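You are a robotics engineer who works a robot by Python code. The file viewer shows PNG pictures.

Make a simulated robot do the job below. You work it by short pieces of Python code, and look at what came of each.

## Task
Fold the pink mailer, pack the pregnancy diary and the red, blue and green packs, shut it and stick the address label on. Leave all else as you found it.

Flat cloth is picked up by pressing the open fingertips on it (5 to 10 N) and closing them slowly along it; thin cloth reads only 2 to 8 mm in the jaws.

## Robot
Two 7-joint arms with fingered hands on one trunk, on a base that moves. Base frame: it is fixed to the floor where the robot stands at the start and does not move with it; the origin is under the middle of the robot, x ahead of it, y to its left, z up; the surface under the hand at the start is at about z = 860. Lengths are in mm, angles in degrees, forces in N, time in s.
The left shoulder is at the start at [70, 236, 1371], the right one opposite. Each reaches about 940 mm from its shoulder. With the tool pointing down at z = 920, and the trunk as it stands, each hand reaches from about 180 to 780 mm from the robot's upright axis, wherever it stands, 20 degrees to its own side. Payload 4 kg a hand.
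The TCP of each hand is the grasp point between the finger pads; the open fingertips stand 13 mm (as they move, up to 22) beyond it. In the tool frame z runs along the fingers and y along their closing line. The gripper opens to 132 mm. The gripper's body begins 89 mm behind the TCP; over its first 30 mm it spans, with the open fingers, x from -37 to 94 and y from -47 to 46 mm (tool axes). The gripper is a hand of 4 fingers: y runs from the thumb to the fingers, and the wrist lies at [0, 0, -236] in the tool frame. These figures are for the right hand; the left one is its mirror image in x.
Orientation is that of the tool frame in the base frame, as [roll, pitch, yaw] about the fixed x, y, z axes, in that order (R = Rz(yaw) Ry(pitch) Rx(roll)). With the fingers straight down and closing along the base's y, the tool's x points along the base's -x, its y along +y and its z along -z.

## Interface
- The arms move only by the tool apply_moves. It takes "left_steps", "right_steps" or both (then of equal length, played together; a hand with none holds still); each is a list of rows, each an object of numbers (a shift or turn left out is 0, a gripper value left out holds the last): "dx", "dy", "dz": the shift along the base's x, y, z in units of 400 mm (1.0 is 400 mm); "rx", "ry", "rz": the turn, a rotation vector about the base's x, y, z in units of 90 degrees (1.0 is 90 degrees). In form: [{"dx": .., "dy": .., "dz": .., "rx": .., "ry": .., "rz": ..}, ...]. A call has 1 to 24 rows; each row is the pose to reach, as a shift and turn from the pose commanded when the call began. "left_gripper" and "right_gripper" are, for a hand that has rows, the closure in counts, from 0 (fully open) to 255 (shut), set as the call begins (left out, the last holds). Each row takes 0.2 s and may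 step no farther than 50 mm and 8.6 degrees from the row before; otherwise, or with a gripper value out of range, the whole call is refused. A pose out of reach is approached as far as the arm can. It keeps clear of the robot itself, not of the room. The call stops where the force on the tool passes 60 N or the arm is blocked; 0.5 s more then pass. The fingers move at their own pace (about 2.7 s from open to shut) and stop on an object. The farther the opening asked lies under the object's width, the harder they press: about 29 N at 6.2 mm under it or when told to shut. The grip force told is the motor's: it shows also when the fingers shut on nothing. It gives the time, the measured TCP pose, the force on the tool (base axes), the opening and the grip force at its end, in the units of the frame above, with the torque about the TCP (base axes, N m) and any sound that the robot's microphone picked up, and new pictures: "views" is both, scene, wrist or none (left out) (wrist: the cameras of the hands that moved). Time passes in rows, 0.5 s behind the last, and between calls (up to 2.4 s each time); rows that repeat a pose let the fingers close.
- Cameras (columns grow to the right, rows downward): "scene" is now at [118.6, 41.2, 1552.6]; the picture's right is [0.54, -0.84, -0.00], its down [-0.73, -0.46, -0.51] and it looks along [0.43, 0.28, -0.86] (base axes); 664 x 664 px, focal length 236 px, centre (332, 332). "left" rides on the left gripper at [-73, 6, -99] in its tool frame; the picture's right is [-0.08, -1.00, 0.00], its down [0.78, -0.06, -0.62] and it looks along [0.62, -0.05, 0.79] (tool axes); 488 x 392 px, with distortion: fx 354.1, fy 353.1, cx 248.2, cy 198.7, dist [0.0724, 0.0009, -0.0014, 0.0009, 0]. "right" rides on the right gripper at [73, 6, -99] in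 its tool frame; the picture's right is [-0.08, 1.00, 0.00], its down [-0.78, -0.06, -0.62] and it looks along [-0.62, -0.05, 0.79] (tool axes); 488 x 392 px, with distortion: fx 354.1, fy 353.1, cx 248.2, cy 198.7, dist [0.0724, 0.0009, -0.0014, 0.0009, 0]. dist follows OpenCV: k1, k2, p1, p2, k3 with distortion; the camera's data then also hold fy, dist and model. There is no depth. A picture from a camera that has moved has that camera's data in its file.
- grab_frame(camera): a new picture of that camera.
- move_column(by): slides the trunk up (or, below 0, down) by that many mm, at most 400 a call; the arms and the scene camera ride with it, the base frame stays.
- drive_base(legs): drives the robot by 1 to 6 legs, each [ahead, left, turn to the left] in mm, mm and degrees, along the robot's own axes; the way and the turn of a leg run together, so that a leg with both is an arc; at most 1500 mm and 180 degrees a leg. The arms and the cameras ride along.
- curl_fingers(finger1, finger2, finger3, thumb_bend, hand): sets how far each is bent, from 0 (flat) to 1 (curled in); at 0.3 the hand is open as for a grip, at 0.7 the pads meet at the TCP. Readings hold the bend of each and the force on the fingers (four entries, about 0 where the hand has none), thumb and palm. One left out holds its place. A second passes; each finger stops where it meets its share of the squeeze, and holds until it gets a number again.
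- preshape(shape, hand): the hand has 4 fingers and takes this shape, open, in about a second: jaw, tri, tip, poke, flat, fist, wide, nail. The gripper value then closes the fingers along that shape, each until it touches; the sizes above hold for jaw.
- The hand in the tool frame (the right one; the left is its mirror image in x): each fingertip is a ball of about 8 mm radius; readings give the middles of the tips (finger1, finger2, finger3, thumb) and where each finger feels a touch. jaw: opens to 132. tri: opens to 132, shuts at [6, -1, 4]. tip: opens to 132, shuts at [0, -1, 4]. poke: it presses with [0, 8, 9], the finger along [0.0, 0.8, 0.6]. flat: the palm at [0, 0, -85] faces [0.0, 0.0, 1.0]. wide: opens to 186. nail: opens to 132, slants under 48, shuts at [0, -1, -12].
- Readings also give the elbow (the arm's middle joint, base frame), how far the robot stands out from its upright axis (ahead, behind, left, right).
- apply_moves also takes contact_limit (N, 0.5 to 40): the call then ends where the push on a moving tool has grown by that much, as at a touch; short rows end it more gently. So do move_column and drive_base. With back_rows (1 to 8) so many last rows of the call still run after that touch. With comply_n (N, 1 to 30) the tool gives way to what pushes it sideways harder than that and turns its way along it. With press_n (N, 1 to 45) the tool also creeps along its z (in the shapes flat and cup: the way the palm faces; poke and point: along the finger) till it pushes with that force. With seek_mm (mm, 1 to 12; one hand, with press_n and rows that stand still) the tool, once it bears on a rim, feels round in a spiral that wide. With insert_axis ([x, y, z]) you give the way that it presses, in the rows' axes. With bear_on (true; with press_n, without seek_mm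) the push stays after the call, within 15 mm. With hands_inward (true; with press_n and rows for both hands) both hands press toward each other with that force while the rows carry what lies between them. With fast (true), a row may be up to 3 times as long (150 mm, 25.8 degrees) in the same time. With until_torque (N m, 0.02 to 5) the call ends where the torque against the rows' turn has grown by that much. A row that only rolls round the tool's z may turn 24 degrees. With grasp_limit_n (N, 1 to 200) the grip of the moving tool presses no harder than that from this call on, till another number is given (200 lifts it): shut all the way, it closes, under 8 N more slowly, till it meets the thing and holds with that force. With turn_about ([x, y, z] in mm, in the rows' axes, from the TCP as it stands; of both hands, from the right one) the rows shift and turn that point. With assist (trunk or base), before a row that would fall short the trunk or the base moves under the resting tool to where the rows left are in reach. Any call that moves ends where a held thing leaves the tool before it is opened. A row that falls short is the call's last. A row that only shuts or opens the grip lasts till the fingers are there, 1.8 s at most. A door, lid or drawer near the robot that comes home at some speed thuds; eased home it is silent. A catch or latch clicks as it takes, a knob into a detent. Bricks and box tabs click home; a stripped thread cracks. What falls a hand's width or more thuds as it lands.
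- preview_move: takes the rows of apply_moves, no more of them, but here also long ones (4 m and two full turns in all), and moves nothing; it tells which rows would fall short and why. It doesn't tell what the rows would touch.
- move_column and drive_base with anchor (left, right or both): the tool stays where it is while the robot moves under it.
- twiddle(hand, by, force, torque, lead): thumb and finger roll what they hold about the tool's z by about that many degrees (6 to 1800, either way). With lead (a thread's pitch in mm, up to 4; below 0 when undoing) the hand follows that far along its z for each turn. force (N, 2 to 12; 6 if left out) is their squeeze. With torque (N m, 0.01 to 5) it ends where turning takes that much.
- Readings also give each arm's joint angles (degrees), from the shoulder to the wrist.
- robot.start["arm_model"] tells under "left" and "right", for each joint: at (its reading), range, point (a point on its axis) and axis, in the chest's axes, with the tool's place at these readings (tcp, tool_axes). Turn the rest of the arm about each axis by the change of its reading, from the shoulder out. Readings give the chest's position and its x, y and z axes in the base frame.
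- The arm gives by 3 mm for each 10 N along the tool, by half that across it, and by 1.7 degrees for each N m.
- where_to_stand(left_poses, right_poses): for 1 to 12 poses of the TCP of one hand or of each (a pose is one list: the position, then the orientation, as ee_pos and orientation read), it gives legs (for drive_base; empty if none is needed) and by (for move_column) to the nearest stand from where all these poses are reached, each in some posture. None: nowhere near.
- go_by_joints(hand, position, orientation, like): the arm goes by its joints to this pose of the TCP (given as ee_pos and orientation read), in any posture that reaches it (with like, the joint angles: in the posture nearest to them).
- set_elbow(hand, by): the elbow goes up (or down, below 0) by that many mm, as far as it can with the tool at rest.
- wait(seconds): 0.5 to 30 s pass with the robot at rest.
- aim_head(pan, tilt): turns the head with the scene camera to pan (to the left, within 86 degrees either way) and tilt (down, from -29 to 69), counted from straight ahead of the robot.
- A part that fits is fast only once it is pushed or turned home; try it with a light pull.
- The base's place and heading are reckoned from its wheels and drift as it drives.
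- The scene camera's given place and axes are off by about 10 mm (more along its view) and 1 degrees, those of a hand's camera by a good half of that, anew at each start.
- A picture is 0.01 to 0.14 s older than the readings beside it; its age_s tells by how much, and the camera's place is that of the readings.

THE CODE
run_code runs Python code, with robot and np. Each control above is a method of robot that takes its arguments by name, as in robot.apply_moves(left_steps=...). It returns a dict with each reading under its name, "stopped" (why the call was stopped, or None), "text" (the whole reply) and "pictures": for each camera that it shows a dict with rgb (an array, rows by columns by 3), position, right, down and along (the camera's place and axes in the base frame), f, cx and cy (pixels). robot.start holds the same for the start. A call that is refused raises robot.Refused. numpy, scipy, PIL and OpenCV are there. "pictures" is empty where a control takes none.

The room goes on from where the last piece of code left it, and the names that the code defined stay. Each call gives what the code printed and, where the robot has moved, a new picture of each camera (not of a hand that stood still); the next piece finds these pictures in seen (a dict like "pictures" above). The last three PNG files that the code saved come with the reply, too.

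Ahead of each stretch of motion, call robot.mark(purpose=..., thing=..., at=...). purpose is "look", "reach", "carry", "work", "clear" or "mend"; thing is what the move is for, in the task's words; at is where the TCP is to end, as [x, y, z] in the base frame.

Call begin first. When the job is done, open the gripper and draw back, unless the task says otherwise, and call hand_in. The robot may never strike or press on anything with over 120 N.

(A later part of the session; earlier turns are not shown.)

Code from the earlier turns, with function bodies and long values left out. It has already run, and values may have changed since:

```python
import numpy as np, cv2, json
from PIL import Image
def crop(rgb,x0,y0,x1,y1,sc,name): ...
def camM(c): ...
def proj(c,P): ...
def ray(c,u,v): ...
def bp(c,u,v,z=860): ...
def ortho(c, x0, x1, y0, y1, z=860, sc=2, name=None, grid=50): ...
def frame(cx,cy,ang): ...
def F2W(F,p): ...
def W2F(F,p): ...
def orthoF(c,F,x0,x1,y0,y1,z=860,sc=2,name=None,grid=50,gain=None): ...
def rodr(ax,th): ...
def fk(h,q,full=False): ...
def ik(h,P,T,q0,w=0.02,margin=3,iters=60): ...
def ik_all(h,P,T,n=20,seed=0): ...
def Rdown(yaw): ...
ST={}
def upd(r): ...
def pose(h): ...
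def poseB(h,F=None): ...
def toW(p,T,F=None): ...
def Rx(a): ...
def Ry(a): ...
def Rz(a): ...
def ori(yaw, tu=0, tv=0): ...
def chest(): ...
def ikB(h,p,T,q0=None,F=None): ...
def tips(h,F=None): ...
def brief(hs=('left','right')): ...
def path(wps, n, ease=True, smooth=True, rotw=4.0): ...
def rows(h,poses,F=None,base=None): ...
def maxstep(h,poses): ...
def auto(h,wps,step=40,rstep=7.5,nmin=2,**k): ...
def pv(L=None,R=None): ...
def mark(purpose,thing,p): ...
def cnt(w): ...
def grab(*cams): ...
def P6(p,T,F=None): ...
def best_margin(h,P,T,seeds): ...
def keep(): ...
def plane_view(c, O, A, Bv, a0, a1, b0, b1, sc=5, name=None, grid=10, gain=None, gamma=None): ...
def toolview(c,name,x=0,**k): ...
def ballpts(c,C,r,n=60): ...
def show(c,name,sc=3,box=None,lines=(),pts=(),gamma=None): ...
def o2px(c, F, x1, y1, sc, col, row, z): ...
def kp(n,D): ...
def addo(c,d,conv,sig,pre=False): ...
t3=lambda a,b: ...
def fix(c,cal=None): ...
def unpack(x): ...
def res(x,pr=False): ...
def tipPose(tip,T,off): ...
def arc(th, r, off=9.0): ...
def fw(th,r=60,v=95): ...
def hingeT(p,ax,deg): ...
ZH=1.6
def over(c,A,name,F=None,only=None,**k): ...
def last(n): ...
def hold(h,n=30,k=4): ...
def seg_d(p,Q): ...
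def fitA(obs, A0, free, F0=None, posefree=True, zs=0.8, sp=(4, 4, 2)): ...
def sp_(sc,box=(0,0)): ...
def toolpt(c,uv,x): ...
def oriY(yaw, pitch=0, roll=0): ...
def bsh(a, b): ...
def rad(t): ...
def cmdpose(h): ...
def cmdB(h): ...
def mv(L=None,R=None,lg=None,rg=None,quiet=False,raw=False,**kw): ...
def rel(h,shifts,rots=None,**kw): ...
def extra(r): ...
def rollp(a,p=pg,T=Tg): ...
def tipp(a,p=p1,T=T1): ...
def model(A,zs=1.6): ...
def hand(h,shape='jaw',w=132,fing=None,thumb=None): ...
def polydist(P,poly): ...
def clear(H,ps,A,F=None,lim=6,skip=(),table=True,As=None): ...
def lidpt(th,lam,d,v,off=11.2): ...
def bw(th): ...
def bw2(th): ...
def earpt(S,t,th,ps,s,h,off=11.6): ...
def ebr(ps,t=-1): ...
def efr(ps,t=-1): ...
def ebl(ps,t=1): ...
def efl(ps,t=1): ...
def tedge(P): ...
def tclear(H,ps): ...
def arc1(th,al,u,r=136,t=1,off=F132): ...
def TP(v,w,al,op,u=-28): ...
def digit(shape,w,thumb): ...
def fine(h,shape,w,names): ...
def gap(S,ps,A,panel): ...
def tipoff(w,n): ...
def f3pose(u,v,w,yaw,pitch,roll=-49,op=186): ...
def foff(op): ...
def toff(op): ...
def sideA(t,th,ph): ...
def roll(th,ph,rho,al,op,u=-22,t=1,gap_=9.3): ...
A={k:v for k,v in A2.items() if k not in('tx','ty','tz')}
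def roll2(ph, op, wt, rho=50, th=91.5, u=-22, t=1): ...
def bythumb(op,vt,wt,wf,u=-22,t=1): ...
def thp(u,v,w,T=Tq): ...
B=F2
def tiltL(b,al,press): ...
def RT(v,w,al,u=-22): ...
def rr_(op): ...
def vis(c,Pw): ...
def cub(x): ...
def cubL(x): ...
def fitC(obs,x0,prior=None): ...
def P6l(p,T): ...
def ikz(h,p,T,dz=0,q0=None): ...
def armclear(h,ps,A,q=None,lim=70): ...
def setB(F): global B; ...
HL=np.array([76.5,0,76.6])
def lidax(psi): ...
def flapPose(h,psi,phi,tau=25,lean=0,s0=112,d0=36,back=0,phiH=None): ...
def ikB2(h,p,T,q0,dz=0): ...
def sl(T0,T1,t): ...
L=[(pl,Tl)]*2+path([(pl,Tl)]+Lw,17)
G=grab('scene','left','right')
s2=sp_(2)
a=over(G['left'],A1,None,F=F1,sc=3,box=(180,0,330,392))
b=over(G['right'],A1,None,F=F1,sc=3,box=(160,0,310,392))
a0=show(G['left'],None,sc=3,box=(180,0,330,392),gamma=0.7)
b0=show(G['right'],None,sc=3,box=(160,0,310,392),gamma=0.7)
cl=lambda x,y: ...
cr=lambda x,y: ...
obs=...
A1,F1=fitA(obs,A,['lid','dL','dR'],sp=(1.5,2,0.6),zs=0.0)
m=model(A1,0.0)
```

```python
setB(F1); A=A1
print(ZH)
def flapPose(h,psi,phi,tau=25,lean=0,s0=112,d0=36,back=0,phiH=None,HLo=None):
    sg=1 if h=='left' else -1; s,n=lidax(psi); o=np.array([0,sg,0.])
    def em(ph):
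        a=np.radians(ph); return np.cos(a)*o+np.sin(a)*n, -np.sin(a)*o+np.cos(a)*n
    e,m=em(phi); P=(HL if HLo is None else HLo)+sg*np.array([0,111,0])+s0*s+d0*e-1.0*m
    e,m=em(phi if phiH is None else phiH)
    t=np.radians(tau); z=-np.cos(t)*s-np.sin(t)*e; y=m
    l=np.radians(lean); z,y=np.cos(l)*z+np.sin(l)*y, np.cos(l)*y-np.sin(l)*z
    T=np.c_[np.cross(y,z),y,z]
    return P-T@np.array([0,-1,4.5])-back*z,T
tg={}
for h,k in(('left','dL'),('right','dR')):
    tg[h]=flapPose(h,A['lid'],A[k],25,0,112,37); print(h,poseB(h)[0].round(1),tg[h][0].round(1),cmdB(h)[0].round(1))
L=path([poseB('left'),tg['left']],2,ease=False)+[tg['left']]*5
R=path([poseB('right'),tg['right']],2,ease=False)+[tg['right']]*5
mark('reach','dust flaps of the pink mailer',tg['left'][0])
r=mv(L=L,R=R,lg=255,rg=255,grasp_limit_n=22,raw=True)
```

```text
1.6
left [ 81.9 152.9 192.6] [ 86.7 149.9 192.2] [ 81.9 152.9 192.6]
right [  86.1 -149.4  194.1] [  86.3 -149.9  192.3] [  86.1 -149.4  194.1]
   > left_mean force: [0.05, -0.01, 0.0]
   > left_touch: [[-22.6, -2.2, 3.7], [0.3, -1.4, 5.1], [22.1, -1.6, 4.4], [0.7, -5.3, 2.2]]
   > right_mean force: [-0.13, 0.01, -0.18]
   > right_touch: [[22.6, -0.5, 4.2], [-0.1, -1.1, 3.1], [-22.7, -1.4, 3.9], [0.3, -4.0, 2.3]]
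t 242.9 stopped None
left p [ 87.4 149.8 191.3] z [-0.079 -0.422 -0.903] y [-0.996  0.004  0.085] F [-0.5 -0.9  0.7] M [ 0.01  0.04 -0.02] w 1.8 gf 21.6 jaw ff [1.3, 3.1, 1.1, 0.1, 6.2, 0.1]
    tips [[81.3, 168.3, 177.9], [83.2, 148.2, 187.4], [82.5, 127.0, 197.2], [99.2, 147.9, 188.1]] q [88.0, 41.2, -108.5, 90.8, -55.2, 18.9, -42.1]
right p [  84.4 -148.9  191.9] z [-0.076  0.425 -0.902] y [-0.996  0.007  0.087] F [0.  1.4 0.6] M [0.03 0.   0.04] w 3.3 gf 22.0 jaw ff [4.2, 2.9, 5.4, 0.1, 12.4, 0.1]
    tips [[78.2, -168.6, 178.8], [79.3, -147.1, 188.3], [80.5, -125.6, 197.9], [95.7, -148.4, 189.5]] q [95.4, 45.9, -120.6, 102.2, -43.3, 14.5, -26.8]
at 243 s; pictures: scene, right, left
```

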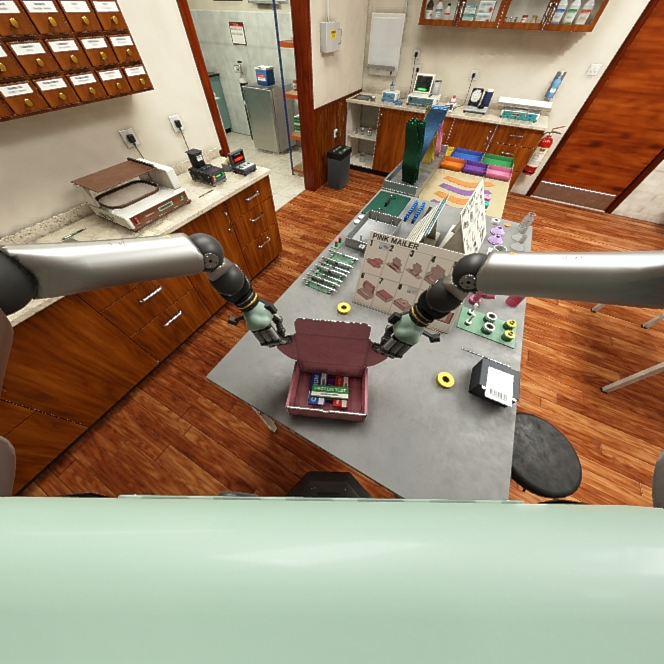

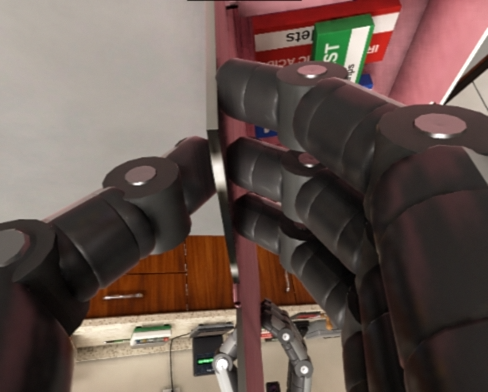

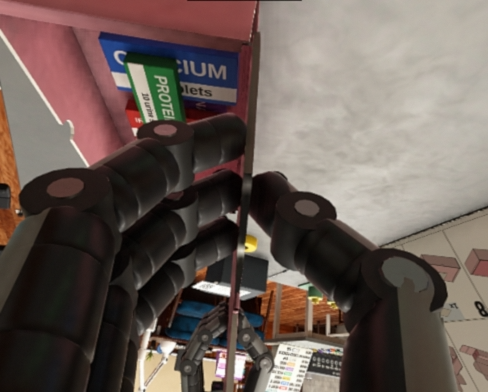

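```python
POFF={'left':np.array([0.3,-3.3,3.9]),'right':np.array([0.1,-2.5,3.3])}
def flapPose(h,psi,phi,tau=25,lean=0,s0=112,d0=37,back=0,phiH=None,HLo=None):
    sg=1 if h=='left' else -1; s,n=lidax(psi); o=np.array([0,sg,0.])
    def em(ph):
        a=np.radians(ph); return np.cos(a)*o+np.sin(a)*n, -np.sin(a)*o+np.cos(a)*n
    e,m=em(phi); P=(HL if HLo is None else HLo)+sg*np.array([0,111,0])+s0*s+d0*e-1.0*m
    e,m=em(phi if phiH is None else phiH)
    t=np.radians(tau); z=-np.cos(t)*s-np.sin(t)*e; y=m
    l=np.radians(lean); z,y=np.cos(l)*z+np.sin(l)*y, np.cos(l)*y-np.sin(l)*z
    T=np.c_[np.cross(y,z),y,z]
    return P-T@POFF[h]-back*z,T
for h in('left','right'):
    p,T=poseB(h); P=p+T@POFF[h]; s,n=lidax(A['lid']); q=P-HL; print(h,'s,v,n',round(q@s,1),round(q[1],1),round(q@n,1))
for ln in(0,12,24):
    sq=[(-5,25,25,0),(-5,50,25,0),(-5,75,25,0),(-5,98,25,0),(5,98,20,ln*.3),(15,97,15,ln*.6),(25,95,10,ln),(35,93,8,ln),(45,92,8,ln),(52,92,8,ln),(60,92,8,ln)]
    print('lean',ln); pv(L=[flapPose('left',*s) for s in sq],R=[flapPose('right',*s) for s in sq])
    for h in('left','right'):
        q=ST[h+'_joint angles']; o=[]
        for s_ in sq:
            q,e1,e2=ikB(h,*flapPose(h,*s_),q); o.append((np.round(q).astype(int).tolist(),round(e1)))
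        print(h,o[3:])
```

```text
left s,v,n 111.8 147.9 -4.2
right s,v,n 112.5 -147.6 -0.3
lean 0
left hand would fall short: row 9, 10, 11 (row 9: joint 5 at its end (1 is at the shoulder); short by 24.0 mm and 12.0 degrees; another posture of the arm reaches the last pose; with assist the robot looks for a place from which the rows are in reach)
right hand would fall short: row 8, 9, 10, 11 (row 8: joint 3, 5 at its end (1 is at the shoulder); short by 3.0 mm and 1.0 degrees; another posture of the arm reaches the last pose; with assist the robot looks for a place from which the rows are in reach)
left fingertips at the last pose, as now bent (base frame): [[183.0, 402.0, 941.0], [189.0, 409.0, 962.0], [195.0, 414.0, 984.0], [179.0, 420.0, 962.0]]
right fingertips at the last pose, as now bent (base frame): [[309.0, 239.0, 941.0], [316.0, 244.0, 962.0], [325.0, 248.0, 983.0], [324.0, 230.0, 962.0]]
left [([83, 27, -101, 114, -80, -32, 90], 0), ([81, 28, -104, 120, -80, -41, 96], 0), ([79, 28, -108, 125, -80, -51, 101], 0), ([77, 26, -113, 127, -81, -61, 105], 0), ([55, 34, -99, 127, -81, -83, 88], 0), ([58, 28, -115, 123, -78, -98, 99], 0), ([56, 24, -121, 117, -76, -108, 104], 0), ([64, 13, -143, 112, -47, -112, 98], 0)]
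right [([91, 22, -112, 117, -77, -28, 108], 0), ([90, 20, -115, 122, -79, -36, 117], 0), ([90, 15, -121, 125, -81, -44, 128], 0), ([92, 3, -132, 127, -81, -49, 142], 0), ([96, -20, -144, 127, -81, -43, 169], 16), ([95, -20, -144, 125, -81, -43, 169], 26), ([93, -20, -144, 123, -81, -43, 169], 34), ([91, -20, -144, 120, -81, -43, 169], 44)]
lean 12
every row is in reach
left fingertips at the last pose, as now bent (base frame): [[181.0, 401.0, 942.0], [188.0, 408.0, 963.0], [194.0, 413.0, 985.0], [180.0, 421.0, 962.0]]
right fingertips at the last pose, as now bent (base frame): [[308.0, 238.0, 941.0], [315.0, 243.0, 963.0], [324.0, 247.0, 983.0], [326.0, 231.0, 962.0]]
left [([83, 27, -101, 114, -80, -32, 90], 0), ([80, 32, -103, 122, -74, -42, 90], 0), ([76, 39, -106, 128, -62, -53, 79], 0), ([71, 50, -113, 132, -24, -58, 41], 0), ([67, 48, -134, 131, 36, -61, -7], 0), ([56, 39, -141, 124, 78, -52, -40], 0), ([42, 40, -131, 118, 81, -40, -49], 0), ([28, 40, -120, 109, 80, -27, -52], 0)]
right [([91, 22, -112, 117, -77, -28, 108], 0), ([89, 24, -115, 124, -75, -39, 112], 0), ([86, 25, -118, 129, -72, -52, 113], 0), ([85, 31, -127, 133, -49, -66, 92], 0), ([86, 21, -141, 132, -39, -80, 93], 0), ([77, 15, -144, 127, -42, -96, 98], 0), ([70, 13, -144, 121, -46, -106, 101], 0), ([64, 11, -144, 114, -49, -112, 103], 4)]
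lean 24
every row is in reach
left fingertips at the last pose, as now bent (base frame): [[180.0, 401.0, 942.0], [187.0, 408.0, 963.0], [193.0, 412.0, 985.0], [181.0, 422.0, 961.0]]
right fingertips at the last pose, as now bent (base frame): [[307.0, 237.0, 942.0], [314.0, 242.0, 963.0], [323.0, 247.0, 984.0], [327.0, 232.0, 961.0]]
left [([83, 27, -101, 114, -80, -32, 90], 0), ([79, 37, -102, 124, -68, -42, 82], 0), ([71, 50, -104, 130, -42, -50, 55], 0), ([62, 61, -110, 130, -5, -40, 17], 0), ([53, 61, -114, 129, 20, -39, -8], 0), ([43, 58, -118, 124, 43, -31, -29], 0), ([37, 54, -119, 118, 55, -24, -37], 0), ([31, 49, -119, 109, 64, -15, -40], 0)]
right [([91, 22, -112, 117, -77, -28, 108], 0), ([88, 28, -115, 126, -70, -42, 106], 0), ([83, 39, -119, 132, -49, -56, 85], 0), ([78, 51, -136, 133, 14, -54, 23], 0), ([66, 47, -141, 131, 52, -52, -12], 0), ([52, 41, -141, 124, 78, -44, -36], 0), ([40, 41, -133, 117, 81, -34, -44], 0), ([27, 41, -121, 109, 80, -23, -48], 0)]
at 243 s; pictures: scene
```

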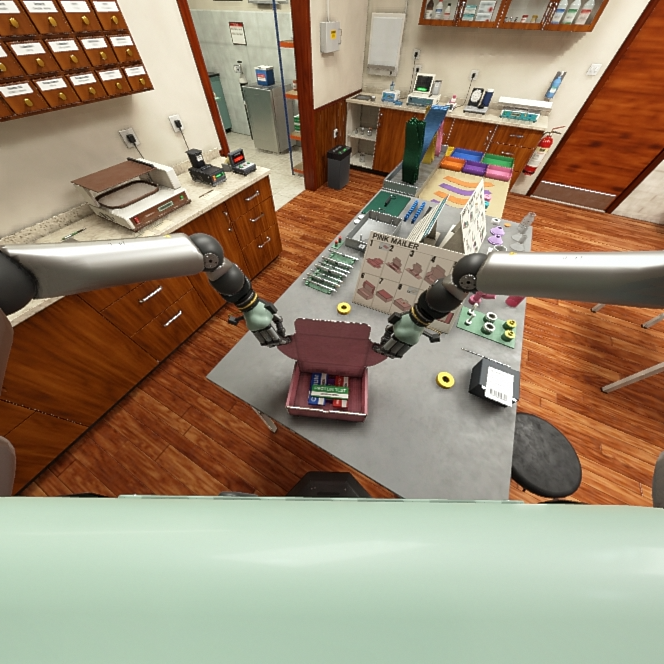

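```python
ph=[3,9,15,22,29,36,43,49,54]
ld=[2,3.5,5,5.5,6,6,6,6,6]
L=[flapPose('left',-5,p,25,0,phiH=p+l) for p,l in zip(ph,ld)]
R=[flapPose('right',-5,p,25,0,phiH=p+l) for p,l in zip(ph,ld)]
print(maxstep('left',L),maxstep('right',R))
mark('work','dust flaps of the pink mailer',L[-1][0])
r=mv(L=L,R=R,raw=True)
print(L[-1][0].round(1),R[-1][0].round(1))
G=grab('scene','left','right')
A2=dict(A,dL=54,dR=54)
over(G['scene'],A2,'s.png',sc=4,box=(230,260,430,440))
over(G['right'],A2,'r.png',sc=2); over(G['left'],A2,'l.png',sc=2)
```

```text
(np.float64(5.306976003730362), np.float64(7.500000000000006)) (np.float64(4.66267967583409), np.float64(7.500000000000006))
   > left_touch: [[-21.7, -4.2, 4.1], [0.4, -1.2, 6.5], [23.4, 2.1, 5.6], [-1.3, -4.6, 1.3]]
   > right_touch: [[22.3, -3.0, 4.0], [-0.4, -0.9, 3.7], [-22.8, 1.0, 6.1], [0.7, -4.2, 2.3]]
t 245.2 stopped None
left p [ 51.1 130.  194.4] z [ 0.286 -0.215 -0.934] y [-0.5   -0.865  0.046] F [-1.1 -3.4 -1.1] M [-0.02 -0.02 -0.24] w 1.3 gf 22.3 jaw ff [3.0, 9.9, 9.1, 0.0, 19.4, 0.0]
    tips [[32.3, 136.4, 182.2], [49.9, 124.9, 189.9], [68.2, 112.0, 197.8], [57.6, 138.6, 191.2]] q [82.1, 46.6, -101.7, 118.1, -57.0, -22.4, 30.1]
right p [  57.2 -133.5  194.3] z [ 0.281  0.21  -0.936] y [-0.5    0.865  0.044] F [1.  3.6 1.2] M [ 0.04 -0.03  0.24] w 3.0 gf 22.2 jaw ff [3.9, 5.6, 11.1, 0.0, 17.5, 0.0]
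    tips [[37.5, -140.4, 182.8], [56.0, -128.5, 190.4], [73.9, -116.1, 198.2], [63.3, -143.1, 192.4]] q [91.6, 43.9, -114.8, 122.5, -52.8, -25.5, 46.1]
[ 54.  131.7 194.4] [  54.9 -132.   194. ]
at 245 s; pictures: scene, right, left, s.png, r.png, l.png
```

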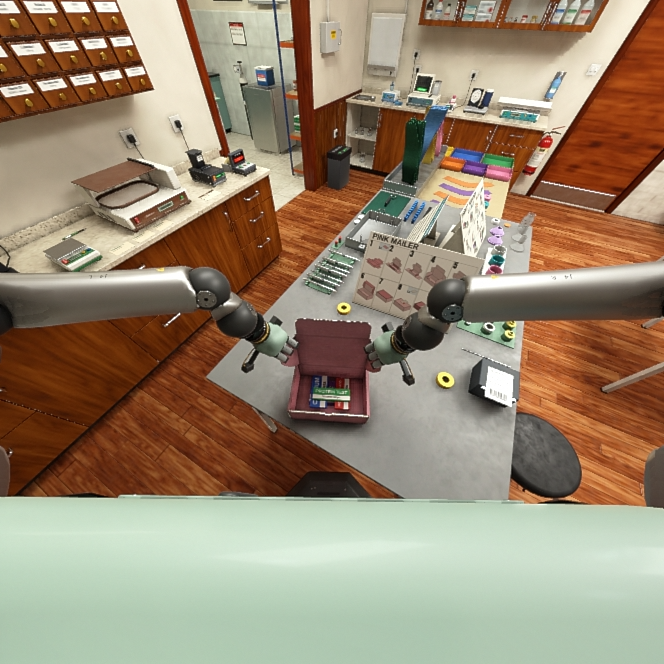

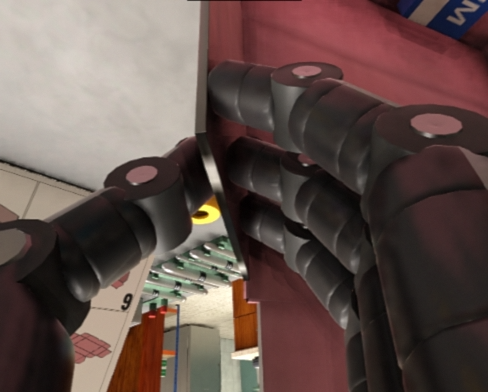

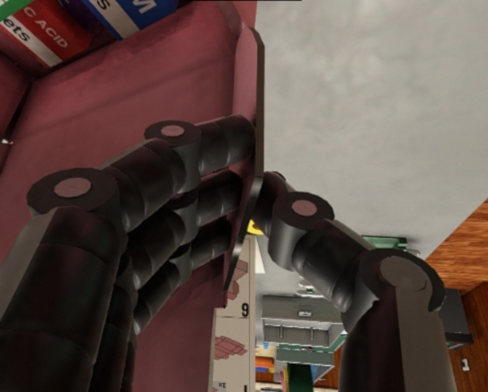

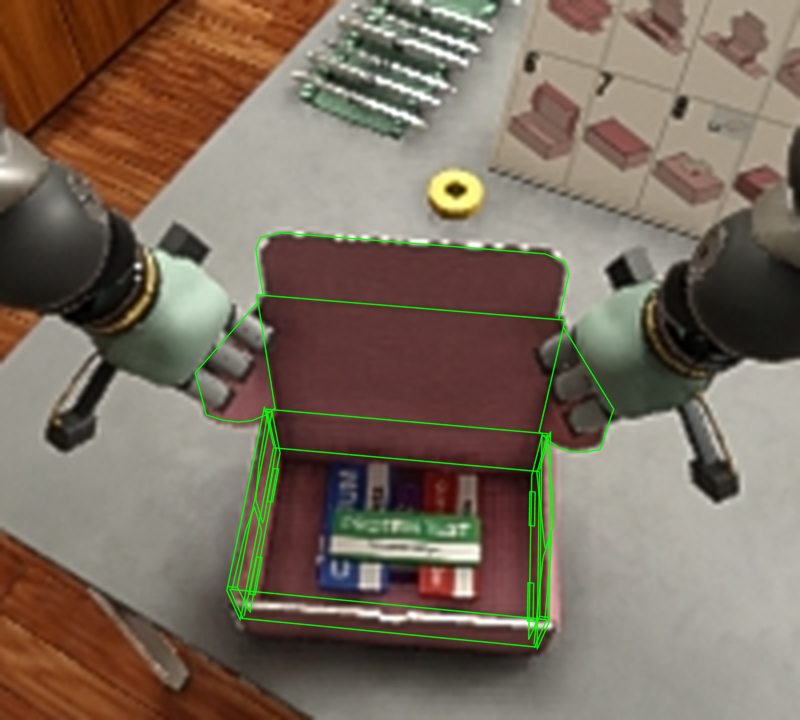

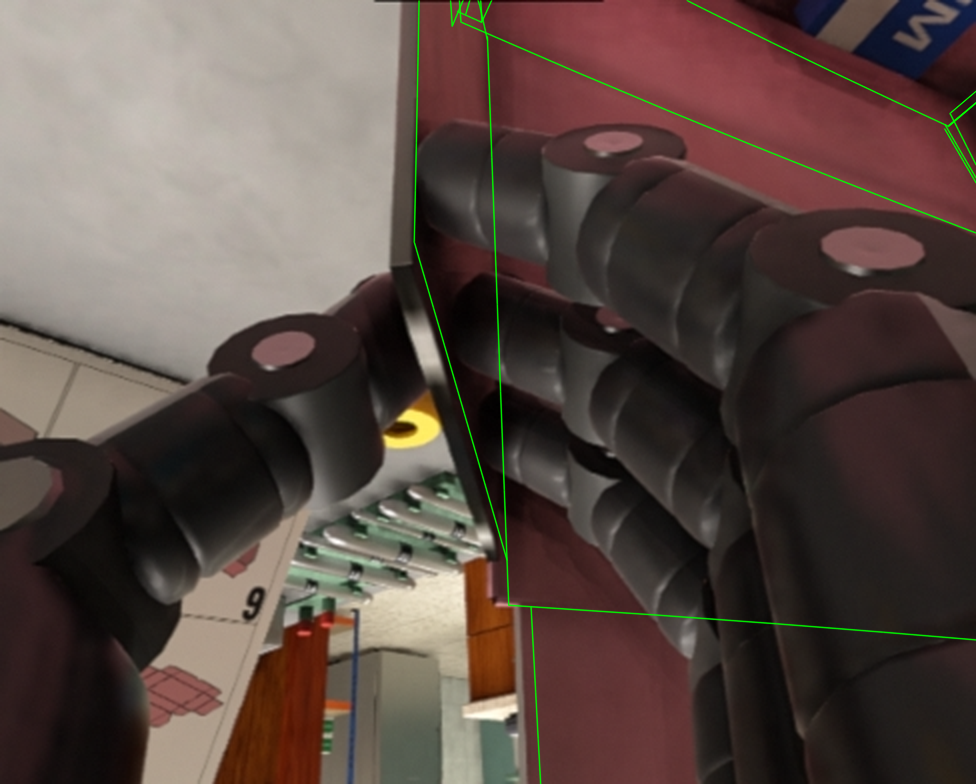

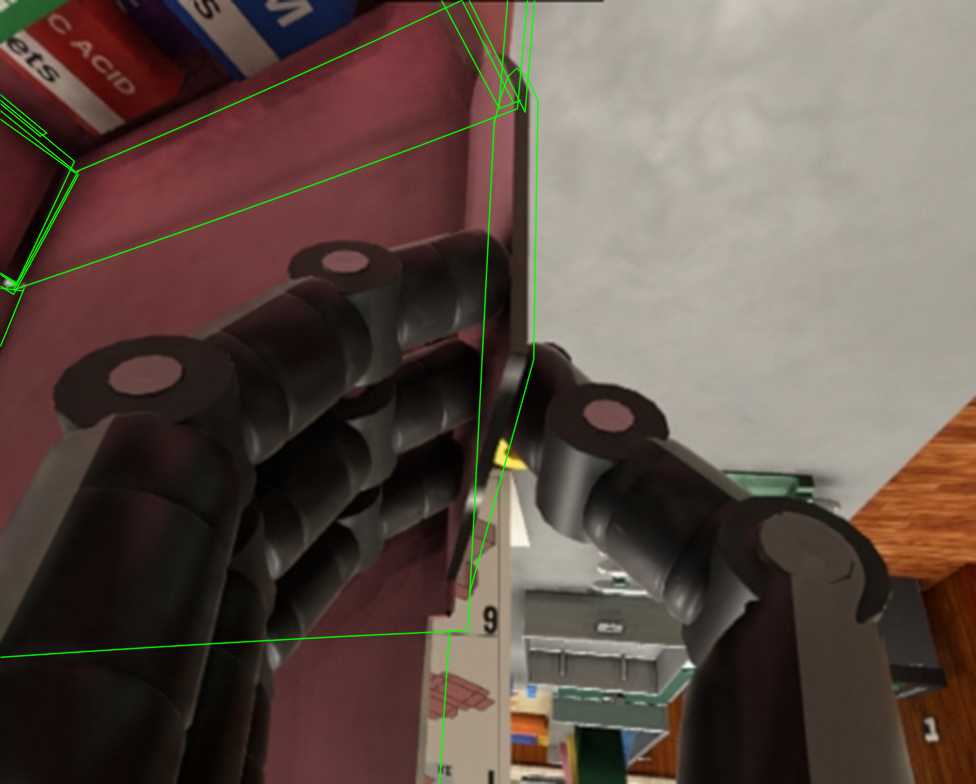

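```python
s4=sp_(4,(230,260))
show(G['scene'],'s.png',sc=8,box=(275,310,385,435))
obs=[(G['left'],'dL',6,s2(520,352)),(G['left'],'dL',7,s2(455,578)),(G['left'],'lid',1,s2(448,615)),(G['left'],'dL',(5,6),s2(521,150)),
     (G['right'],'dR',6,s2(402,265)),(G['right'],'dR',7,s2(497,555)),(G['right'],'lid',2,s2(500,604)),(G['right'],'dR',(5,6),s2(406,50)),
     (G['scene'],'F',2,s4(240,603)),(G['scene'],'F',1,s4(553,626)),(G['scene'],'F',(1,2),s4(320,609)),(G['scene'],'F',(1,2),s4(480,620))]
A1,F1=fitA(obs,A2,['lid','dL','dR'],sp=(15,15,4),zs=0.4)
over(G['right'],A1,'r.png',F=F1,sc=2); over(G['left'],A1,'l.png',F=F1,sc=2)
```

```text
pose [-6.8 -3.9  2. ] {'lid': np.float64(-6.9), 'dL': np.float64(51.6), 'dR': np.float64(56.5)} res [ 0.1 -3.5  1.3  1.   2.3  2.1  0.1 -0.7 -3.1 -1.2  1.8 -0.6  0.6  0.6
 -2.4  1.5  1.1 -0.4  1.   0.3]
at 245 s; pictures: s.png, r.png, l.png
```

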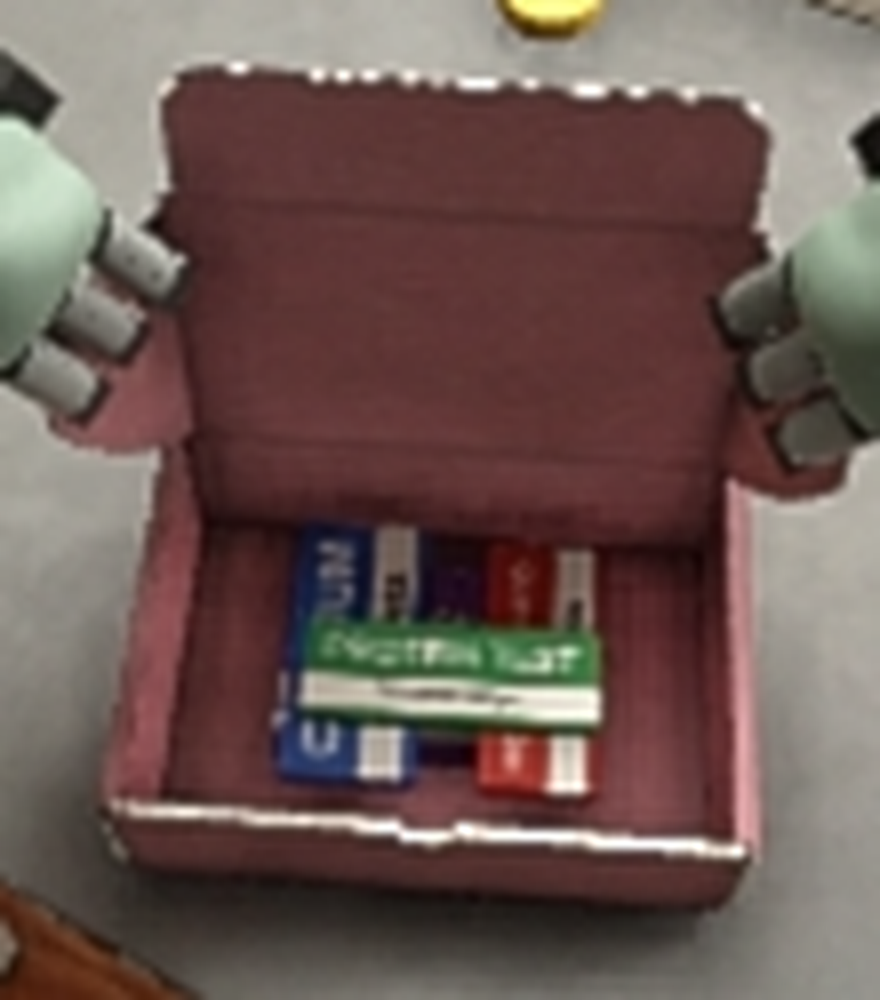

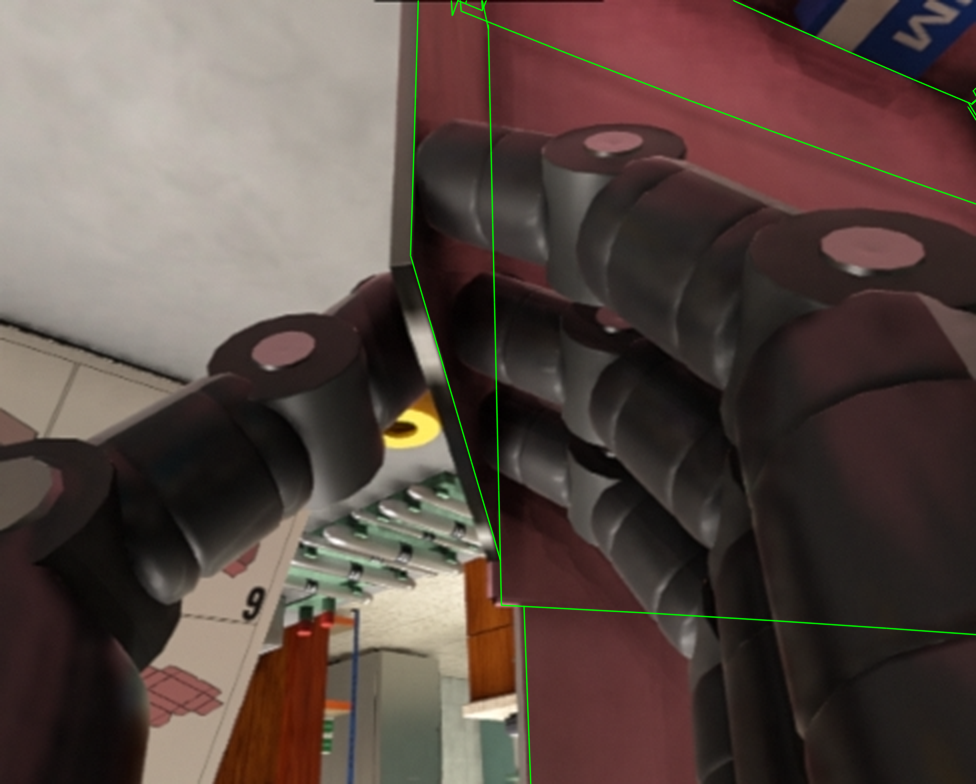

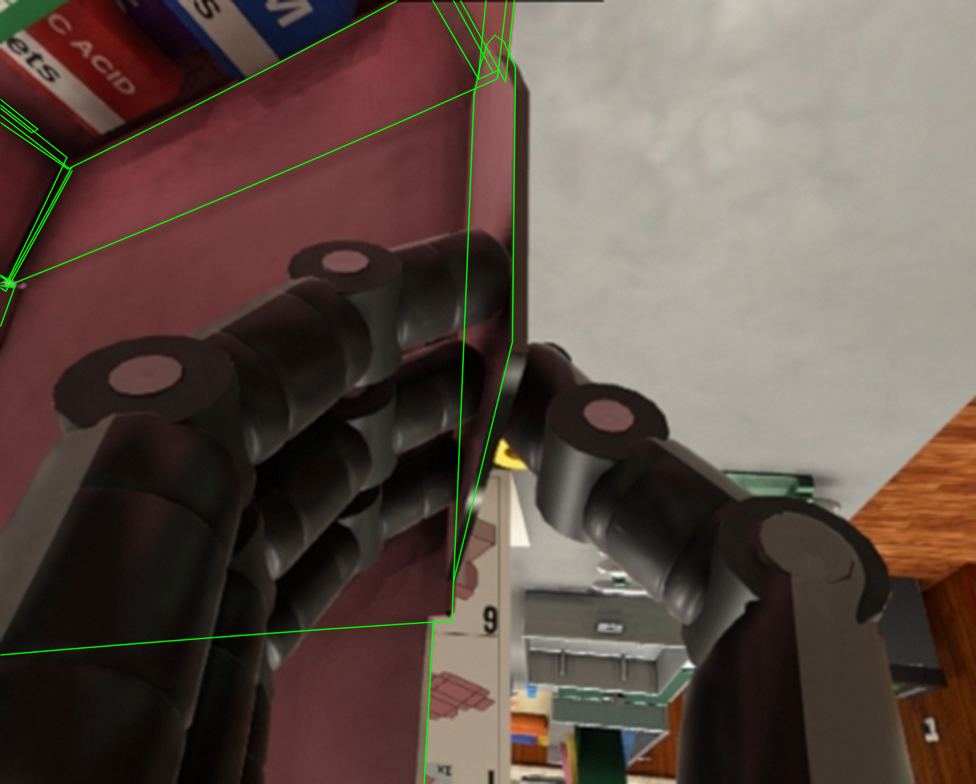

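```python
setB(F1); A=A1
for h in('left','right'):
    p,T=poseB(h); P=p+T@POFF[h]; s,n=lidax(A['lid']); q=P-HL; print(h,'s,v,n',round(q@s,1),round(q[1],1),round(q@n,1),'d',round(np.hypot(abs(q[1])-111,q@n),1),'phi',round(np.degrees(np.arctan2(q@n,abs(q[1])-111)),1))
for ln,tf in((20,25),(20,18),(14,18)):
    sq=[(-7,75,25,0),(-7,98,25,ln*.3)]+[(ps_,np.interp(ps_,[0,55],[98,93]),np.interp(ps_,[0,50],[25,tf]),ln*np.interp(ps_,[-7,20],[.3,1])) for ps_ in(0,8,16,24,32,40,48,56)]
    print('lean',ln,tf); pv(L=[flapPose('left',*s) for s in sq],R=[flapPose('right',*s) for s in sq])
    for h in('left','right'):
        q=ST[h+'_joint angles']; o=[]
        for s_ in sq:
            q,e1,e2=ikB(h,*flapPose(h,*s_),q); o.append((np.round(q).astype(int).tolist(),round(e1)))
        print(h,o[3:])
print(ST['stands out'],ST['left_elbow'],ST['right_elbow'])
```

```text
left s,v,n 112.0 133.5 24.3 d 33.1 phi 47.3
right s,v,n 111.8 -133.4 28.7 d 36.4 phi 52.0
lean 20 25
every row is in reach
left fingertips at the last pose, as now bent (base frame): [[182.0, 399.0, 948.0], [186.0, 400.0, 971.0], [189.0, 402.0, 994.0], [178.0, 415.0, 970.0]]
right fingertips at the last pose, as now bent (base frame): [[312.0, 235.0, 948.0], [314.0, 238.0, 970.0], [316.0, 241.0, 993.0], [326.0, 227.0, 969.0]]
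left [([73, 46, -106, 130, -45, -56, 62], 0), ([67, 53, -123, 133, 14, -59, 10], 0), ([58, 50, -131, 130, 54, -50, -24], 0), ([49, 46, -133, 125, 72, -41, -40], 0), ([41, 42, -132, 118, 81, -31, -46], 0), ([29, 42, -122, 109, 80, -19, -49], 0), ([20, 40, -114, 98, 81, -8, -49], 0)]
right [([84, 38, -119, 132, -51, -58, 84], 0), ([82, 40, -144, 134, 27, -67, 20], 0), ([62, 38, -144, 129, 80, -57, -33], 0), ([40, 43, -125, 125, 81, -42, -50], 0), ([27, 42, -117, 118, 81, -29, -55], 0), ([18, 41, -110, 109, 81, -17, -56], 0), ([11, 37, -105, 99, 81, -6, -54], 0)]
lean 20 18
right hand would fall short: row 6 (row 6: joint 3 at its end (1 is at the shoulder); short by 14.0 mm and 6.0 degrees; another posture of the arm reaches the last pose; with assist the robot looks for a place from which the rows are in reach)
left fingertips at the last pose, as now bent (base frame): [[180.0, 397.0, 949.0], [186.0, 400.0, 971.0], [191.0, 403.0, 994.0], [178.0, 414.0, 970.0]]
right fingertips at the last pose, as now bent (base frame): [[310.0, 234.0, 948.0], [314.0, 238.0, 971.0], [318.0, 243.0, 993.0], [326.0, 227.0, 969.0]]
left [([73, 46, -105, 130, -47, -54, 63], 0), ([67, 55, -117, 133, 1, -58, 19], 0), ([58, 53, -126, 131, 41, -52, -16], 0), ([50, 49, -129, 127, 62, -44, -34], 0), ([43, 46, -130, 122, 73, -35, -43], 0), ([38, 43, -130, 114, 80, -27, -46], 0), ([28, 41, -123, 105, 81, -17, -47], 0)]
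right [([84, 38, -118, 131, -51, -57, 84], 0), ([88, 39, -144, 134, 8, -65, 40], 0), ([67, 40, -144, 131, 67, -60, -21], 0), ([50, 41, -135, 127, 81, -49, -43], 0), ([35, 43, -124, 122, 81, -37, -51], 0), ([25, 42, -117, 115, 80, -26, -54], 0), ([17, 39, -111, 105, 81, -15, -54], 0)]
lean 14 18
left hand would fall short: row 6 (row 6: the arm can't take that pose from this posture; short by 13.0 mm and 6.0 degrees; another posture of the arm reaches the last pose; with assist the robot looks for a place from which the rows are in reach)
right hand would fall short: row 10 (row 10: joint 3, 6 at its end (1 is at the shoulder); short by 15.0 mm and 7.0 degrees; another posture of the arm reaches the last pose; with assist the robot looks for a place from which the rows are in reach)
left fingertips at the last pose, as now bent (base frame): [[181.0, 397.0, 949.0], [187.0, 401.0, 971.0], [192.0, 404.0, 993.0], [178.0, 414.0, 970.0]]
right fingertips at the last pose, as now bent (base frame): [[310.0, 234.0, 948.0], [314.0, 238.0, 970.0], [319.0, 243.0, 993.0], [325.0, 227.0, 969.0]]
left [([76, 39, -106, 129, -61, -56, 80], 0), ([77, 46, -123, 133, -17, -65, 44], 0), ([71, 40, -144, 131, 58, -64, -15], 0), ([53, 39, -136, 127, 81, -54, -44], 0), ([37, 42, -124, 122, 81, -40, -53], 0), ([28, 42, -118, 115, 81, -29, -55], 0), ([19, 40, -111, 105, 81, -17, -54], 0)]
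right [([86, 30, -118, 130, -66, -55, 102], 0), ([86, 30, -129, 133, -47, -69, 90], 0), ([90, 14, -144, 132, -47, -81, 110], 0), ([81, 15, -144, 129, -49, -94, 107], 0), ([73, 14, -144, 124, -52, -105, 108], 0), ([67, 13, -144, 118, -54, -112, 108], 3), ([64, 11, -144, 114, -53, -112, 106], 13)]
[529.0, 288.0, 539.0, 533.0] [-105.0, 629.7, 1418.8] [516.6, -59.9, 1457.1]
at 245 s; pictures: scene
```

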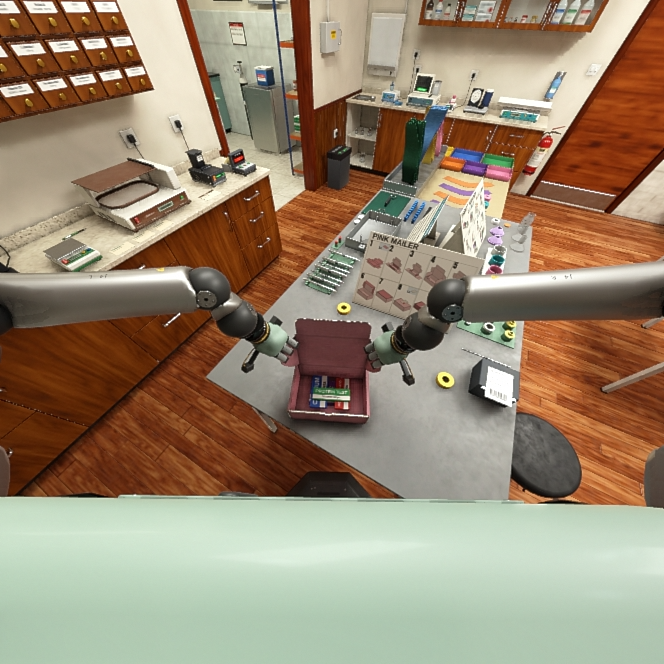

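```python
c=fix(G['scene'])
for nm,uv in(('board L',(355,302)),('board R',(445,329)),('ring',(343,309)),('pcb',(322,290))): print(nm,W2F(B,bp(c,*uv,861)).round())
def plan(h,sh,ln,tf,end=52):
    out=[]
    for ph in(62,70,78,86,93): out.append(flapPose(h,-7,ph,25,ln*.3*(ph-55)/45,d0=35,phiH=ph+5,HLo=HL+[sh*.35*(ph-55)/45,0,0]))
    for ps_ in np.arange(-5,end+1,5.7):
        ph=np.interp(ps_,[0,55],[99,93])
        out.append(flapPose(h,ps_,ph,np.interp(ps_,[0,50],[25,tf]),ln*np.interp(ps_,[-7,20],[.3,1]),d0=35,phiH=ph+4,HLo=HL+[sh*np.interp(ps_,[-7,35],[.35,1]),0,0]))
    return out
for sh,ln,tf in((0,28,25),(40,20,25),(60,15,25),(60,22,25),(80,15,25),(80,22,25),(60,22,15)):
    txt=robot.preview_move(left_steps=rows('left',plan('left',sh,ln,tf)),right_steps=rows('right',plan('right',sh,ln,tf)))['text']
    print('shift',sh,'lean',ln,'tau',tf,txt.split('left fingertips')[0][:330].replace('\n',' | '))
    for h in('left','right'):
        q=np.array(ST[h+'_joint angles']); Q=[q]; E=0
        for p,T in plan(h,sh,ln,tf):
            q,e1,e2=ikB(h,p,T,q); Q.append(q); E=max(E,e1)
        Q=np.array(Q); print('   ',h,'max step',np.abs(np.diff(Q,axis=0)).max().round(),'len',np.abs(np.diff(Q,axis=0)).sum().round(),'j4max',Q[:,3].max().round(),'end',Q[-1].round(),'err',round(E))
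```

```text
board L [444. -87.   0.]
board R [ 317. -459.    0.]
ring [399. -34.   0.]
pcb [509.  67.   0.]
shift 0 lean 28 tau 25 every row is in reach | 
    left max step 38.0 len 607.0 j4max 132.0 end [  30.   43. -124.  102.   79.   -8.  -40.] err 0
    right max step 51.0 len 676.0 j4max 134.0 end [  22.   41. -116.  102.   81.   -9.  -45.] err 0
shift 40 lean 20 tau 25 every row is in reach | 
    left max step 44.0 len 646.0 j4max 129.0 end [  30.   38. -120.  100.   81.  -18.  -42.] err 0
    right max step 62.0 len 696.0 j4max 130.0 end [  20.   37. -109.  101.   81.  -16.  -49.] err 0
shift 60 lean 15 tau 25 right hand would fall short: row 11, 16 (row 11: joint 3 at its end (1 is at the shoulder); short by 3.0 mm and 2.0 degrees; another posture of the arm reaches the last pose; with assist the robot looks for a place from which the rows are in reach) | 
    left max step 46.0 len 692.0 j4max 127.0 end [  28.   36. -114.   99.   81.  -22.  -46.] err 0
    right max step 41.0 len 505.0 j4max 128.0 end [  66.   10. -144.  106.  -58. -112.  116.] err 8
shift 60 lean 22 tau 25 every row is in reach | 
    left max step 36.0 len 600.0 j4max 127.0 end [  37.   37. -126.   98.   81.  -20.  -37.] err 0
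    right max step 50.0 len 665.0 j4max 128.0 end [  27.   37. -115.   99.   81.  -19.  -44.] err 0
shift 80 lean 15 tau 25 right hand would fall short: row 11 (row 11: joint 3 at its end (1 is at the shoulder); short by 3.0 mm and 2.0 degrees; another posture of the arm reaches the last pose; with assist the robot looks for a place from which the rows are in reach) | 
    left max step 39.0 len 676.0 j4max 125.0 end [  32.   35. -118.   97.   81.  -25.  -42.] err 0
    right max step 66.0 len 718.0 j4max 126.0 end [  22.   34. -106.   98.   81.  -23.  -49.] err 0
shift 80 lean 22 tau 25 every row is in reach | 
    left max step 32.0 len 579.0 j4max 125.0 end [  41.   36. -130.   96.   81.  -24.  -33.] err 0
    right max step 43.0 len 646.0 j4max 127.0 end [  32.   36. -118.   98.   81.  -22.  -40.] err 0
shift 60 lean 22 tau 15 every row is in reach | 
    left max step 28.0 len 546.0 j4max 127.0 end [  43.   42. -128.  107.   71.  -28.  -32.] err 0
    right max step 37.0 len 604.0 j4max 129.0 end [  41.   38. -129.  107.   81.  -32.  -37.] err 0
at 245 s; pictures: scene
```

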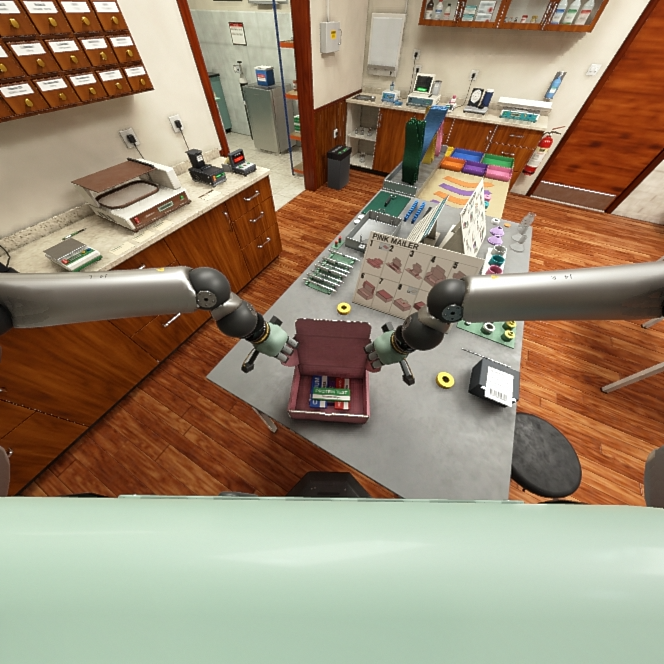

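```python
phs=[57,64,71,78,85,91,96,99]
def seg(h): return [flapPose(h,-6.5,p,25,10*(p-52)/47,d0=35,phiH=p+np.interp(p,[57,99],[8,5])) for p in phs]
L=seg('left'); R=seg('right')
print(maxstep('left',L),maxstep('right',R))
mark('work','dust flaps of the pink mailer',L[-1][0])
r=mv(L=L,R=R,raw=True)
print(L[-1][0].round(1),R[-1][0].round(1))
G=grab('scene','left','right')
A2=dict(A,dL=99,dR=99)
over(G['scene'],A2,'s.png',sc=6,box=(260,300,400,440))
over(G['right'],A2,'r.png',sc=2); over(G['left'],A2,'l.png',sc=2)
```

```text
(np.float64(5.674109836105485), np.float64(7.07146434987715)) (np.float64(4.318566104148291), np.float64(6.023589874813035))
   > left_touch: [[-22.1, -3.9, 2.4], [0.4, -1.4, 5.0], [24.3, 2.8, 4.8], [-1.3, -3.2, 2.6]]
   > right_touch: [[21.8, -2.9, 3.0], [-1.5, 0.1, 3.5], [-23.6, 3.0, 5.1], [1.4, -3.4, 2.5]]
t 247.3 stopped None
left p [ 52.5 106.3 197. ] z [ 0.338 -0.064 -0.939] y [ 0.186 -0.973  0.134] F [ 0.2 -3.1 -1.6] M [ 0.07  0.05 -0.25] w 1.4 gf 22.2 jaw ff [1.4, 9.9, 10.7, 0.0, 18.3, 0.0]
    tips [[33.4, 98.6, 186.4], [54.9, 102.3, 192.8], [76.8, 103.2, 200.6], [51.5, 116.0, 193.2]] q [81.1, 34.5, -99.7, 119.0, -72.5, -32.6, 90.1]
right p [  53.1 -104.5  196.2] z [ 0.346  0.068 -0.936] y [0.186 0.973 0.14 ] F [ 0.   3.8 -0.3] M [-0.08 -0.01  0.27] w 2.6 gf 22.1 jaw ff [2.5, 5.7, 12.2, 0.0, 16.8, 0.0]
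    tips [[33.6, -95.8, 185.6], [55.4, -99.5, 192.7], [77.4, -101.8, 198.9], [51.5, -114.1, 193.0]] q [89.5, 31.4, -110.8, 121.6, -68.0, -31.7, 101.8]
[ 53.7 103.5 195.8] [  54.1 -104.3  195.3]
at 247 s; pictures: scene, right, left, s.png, r.png, l.png
```

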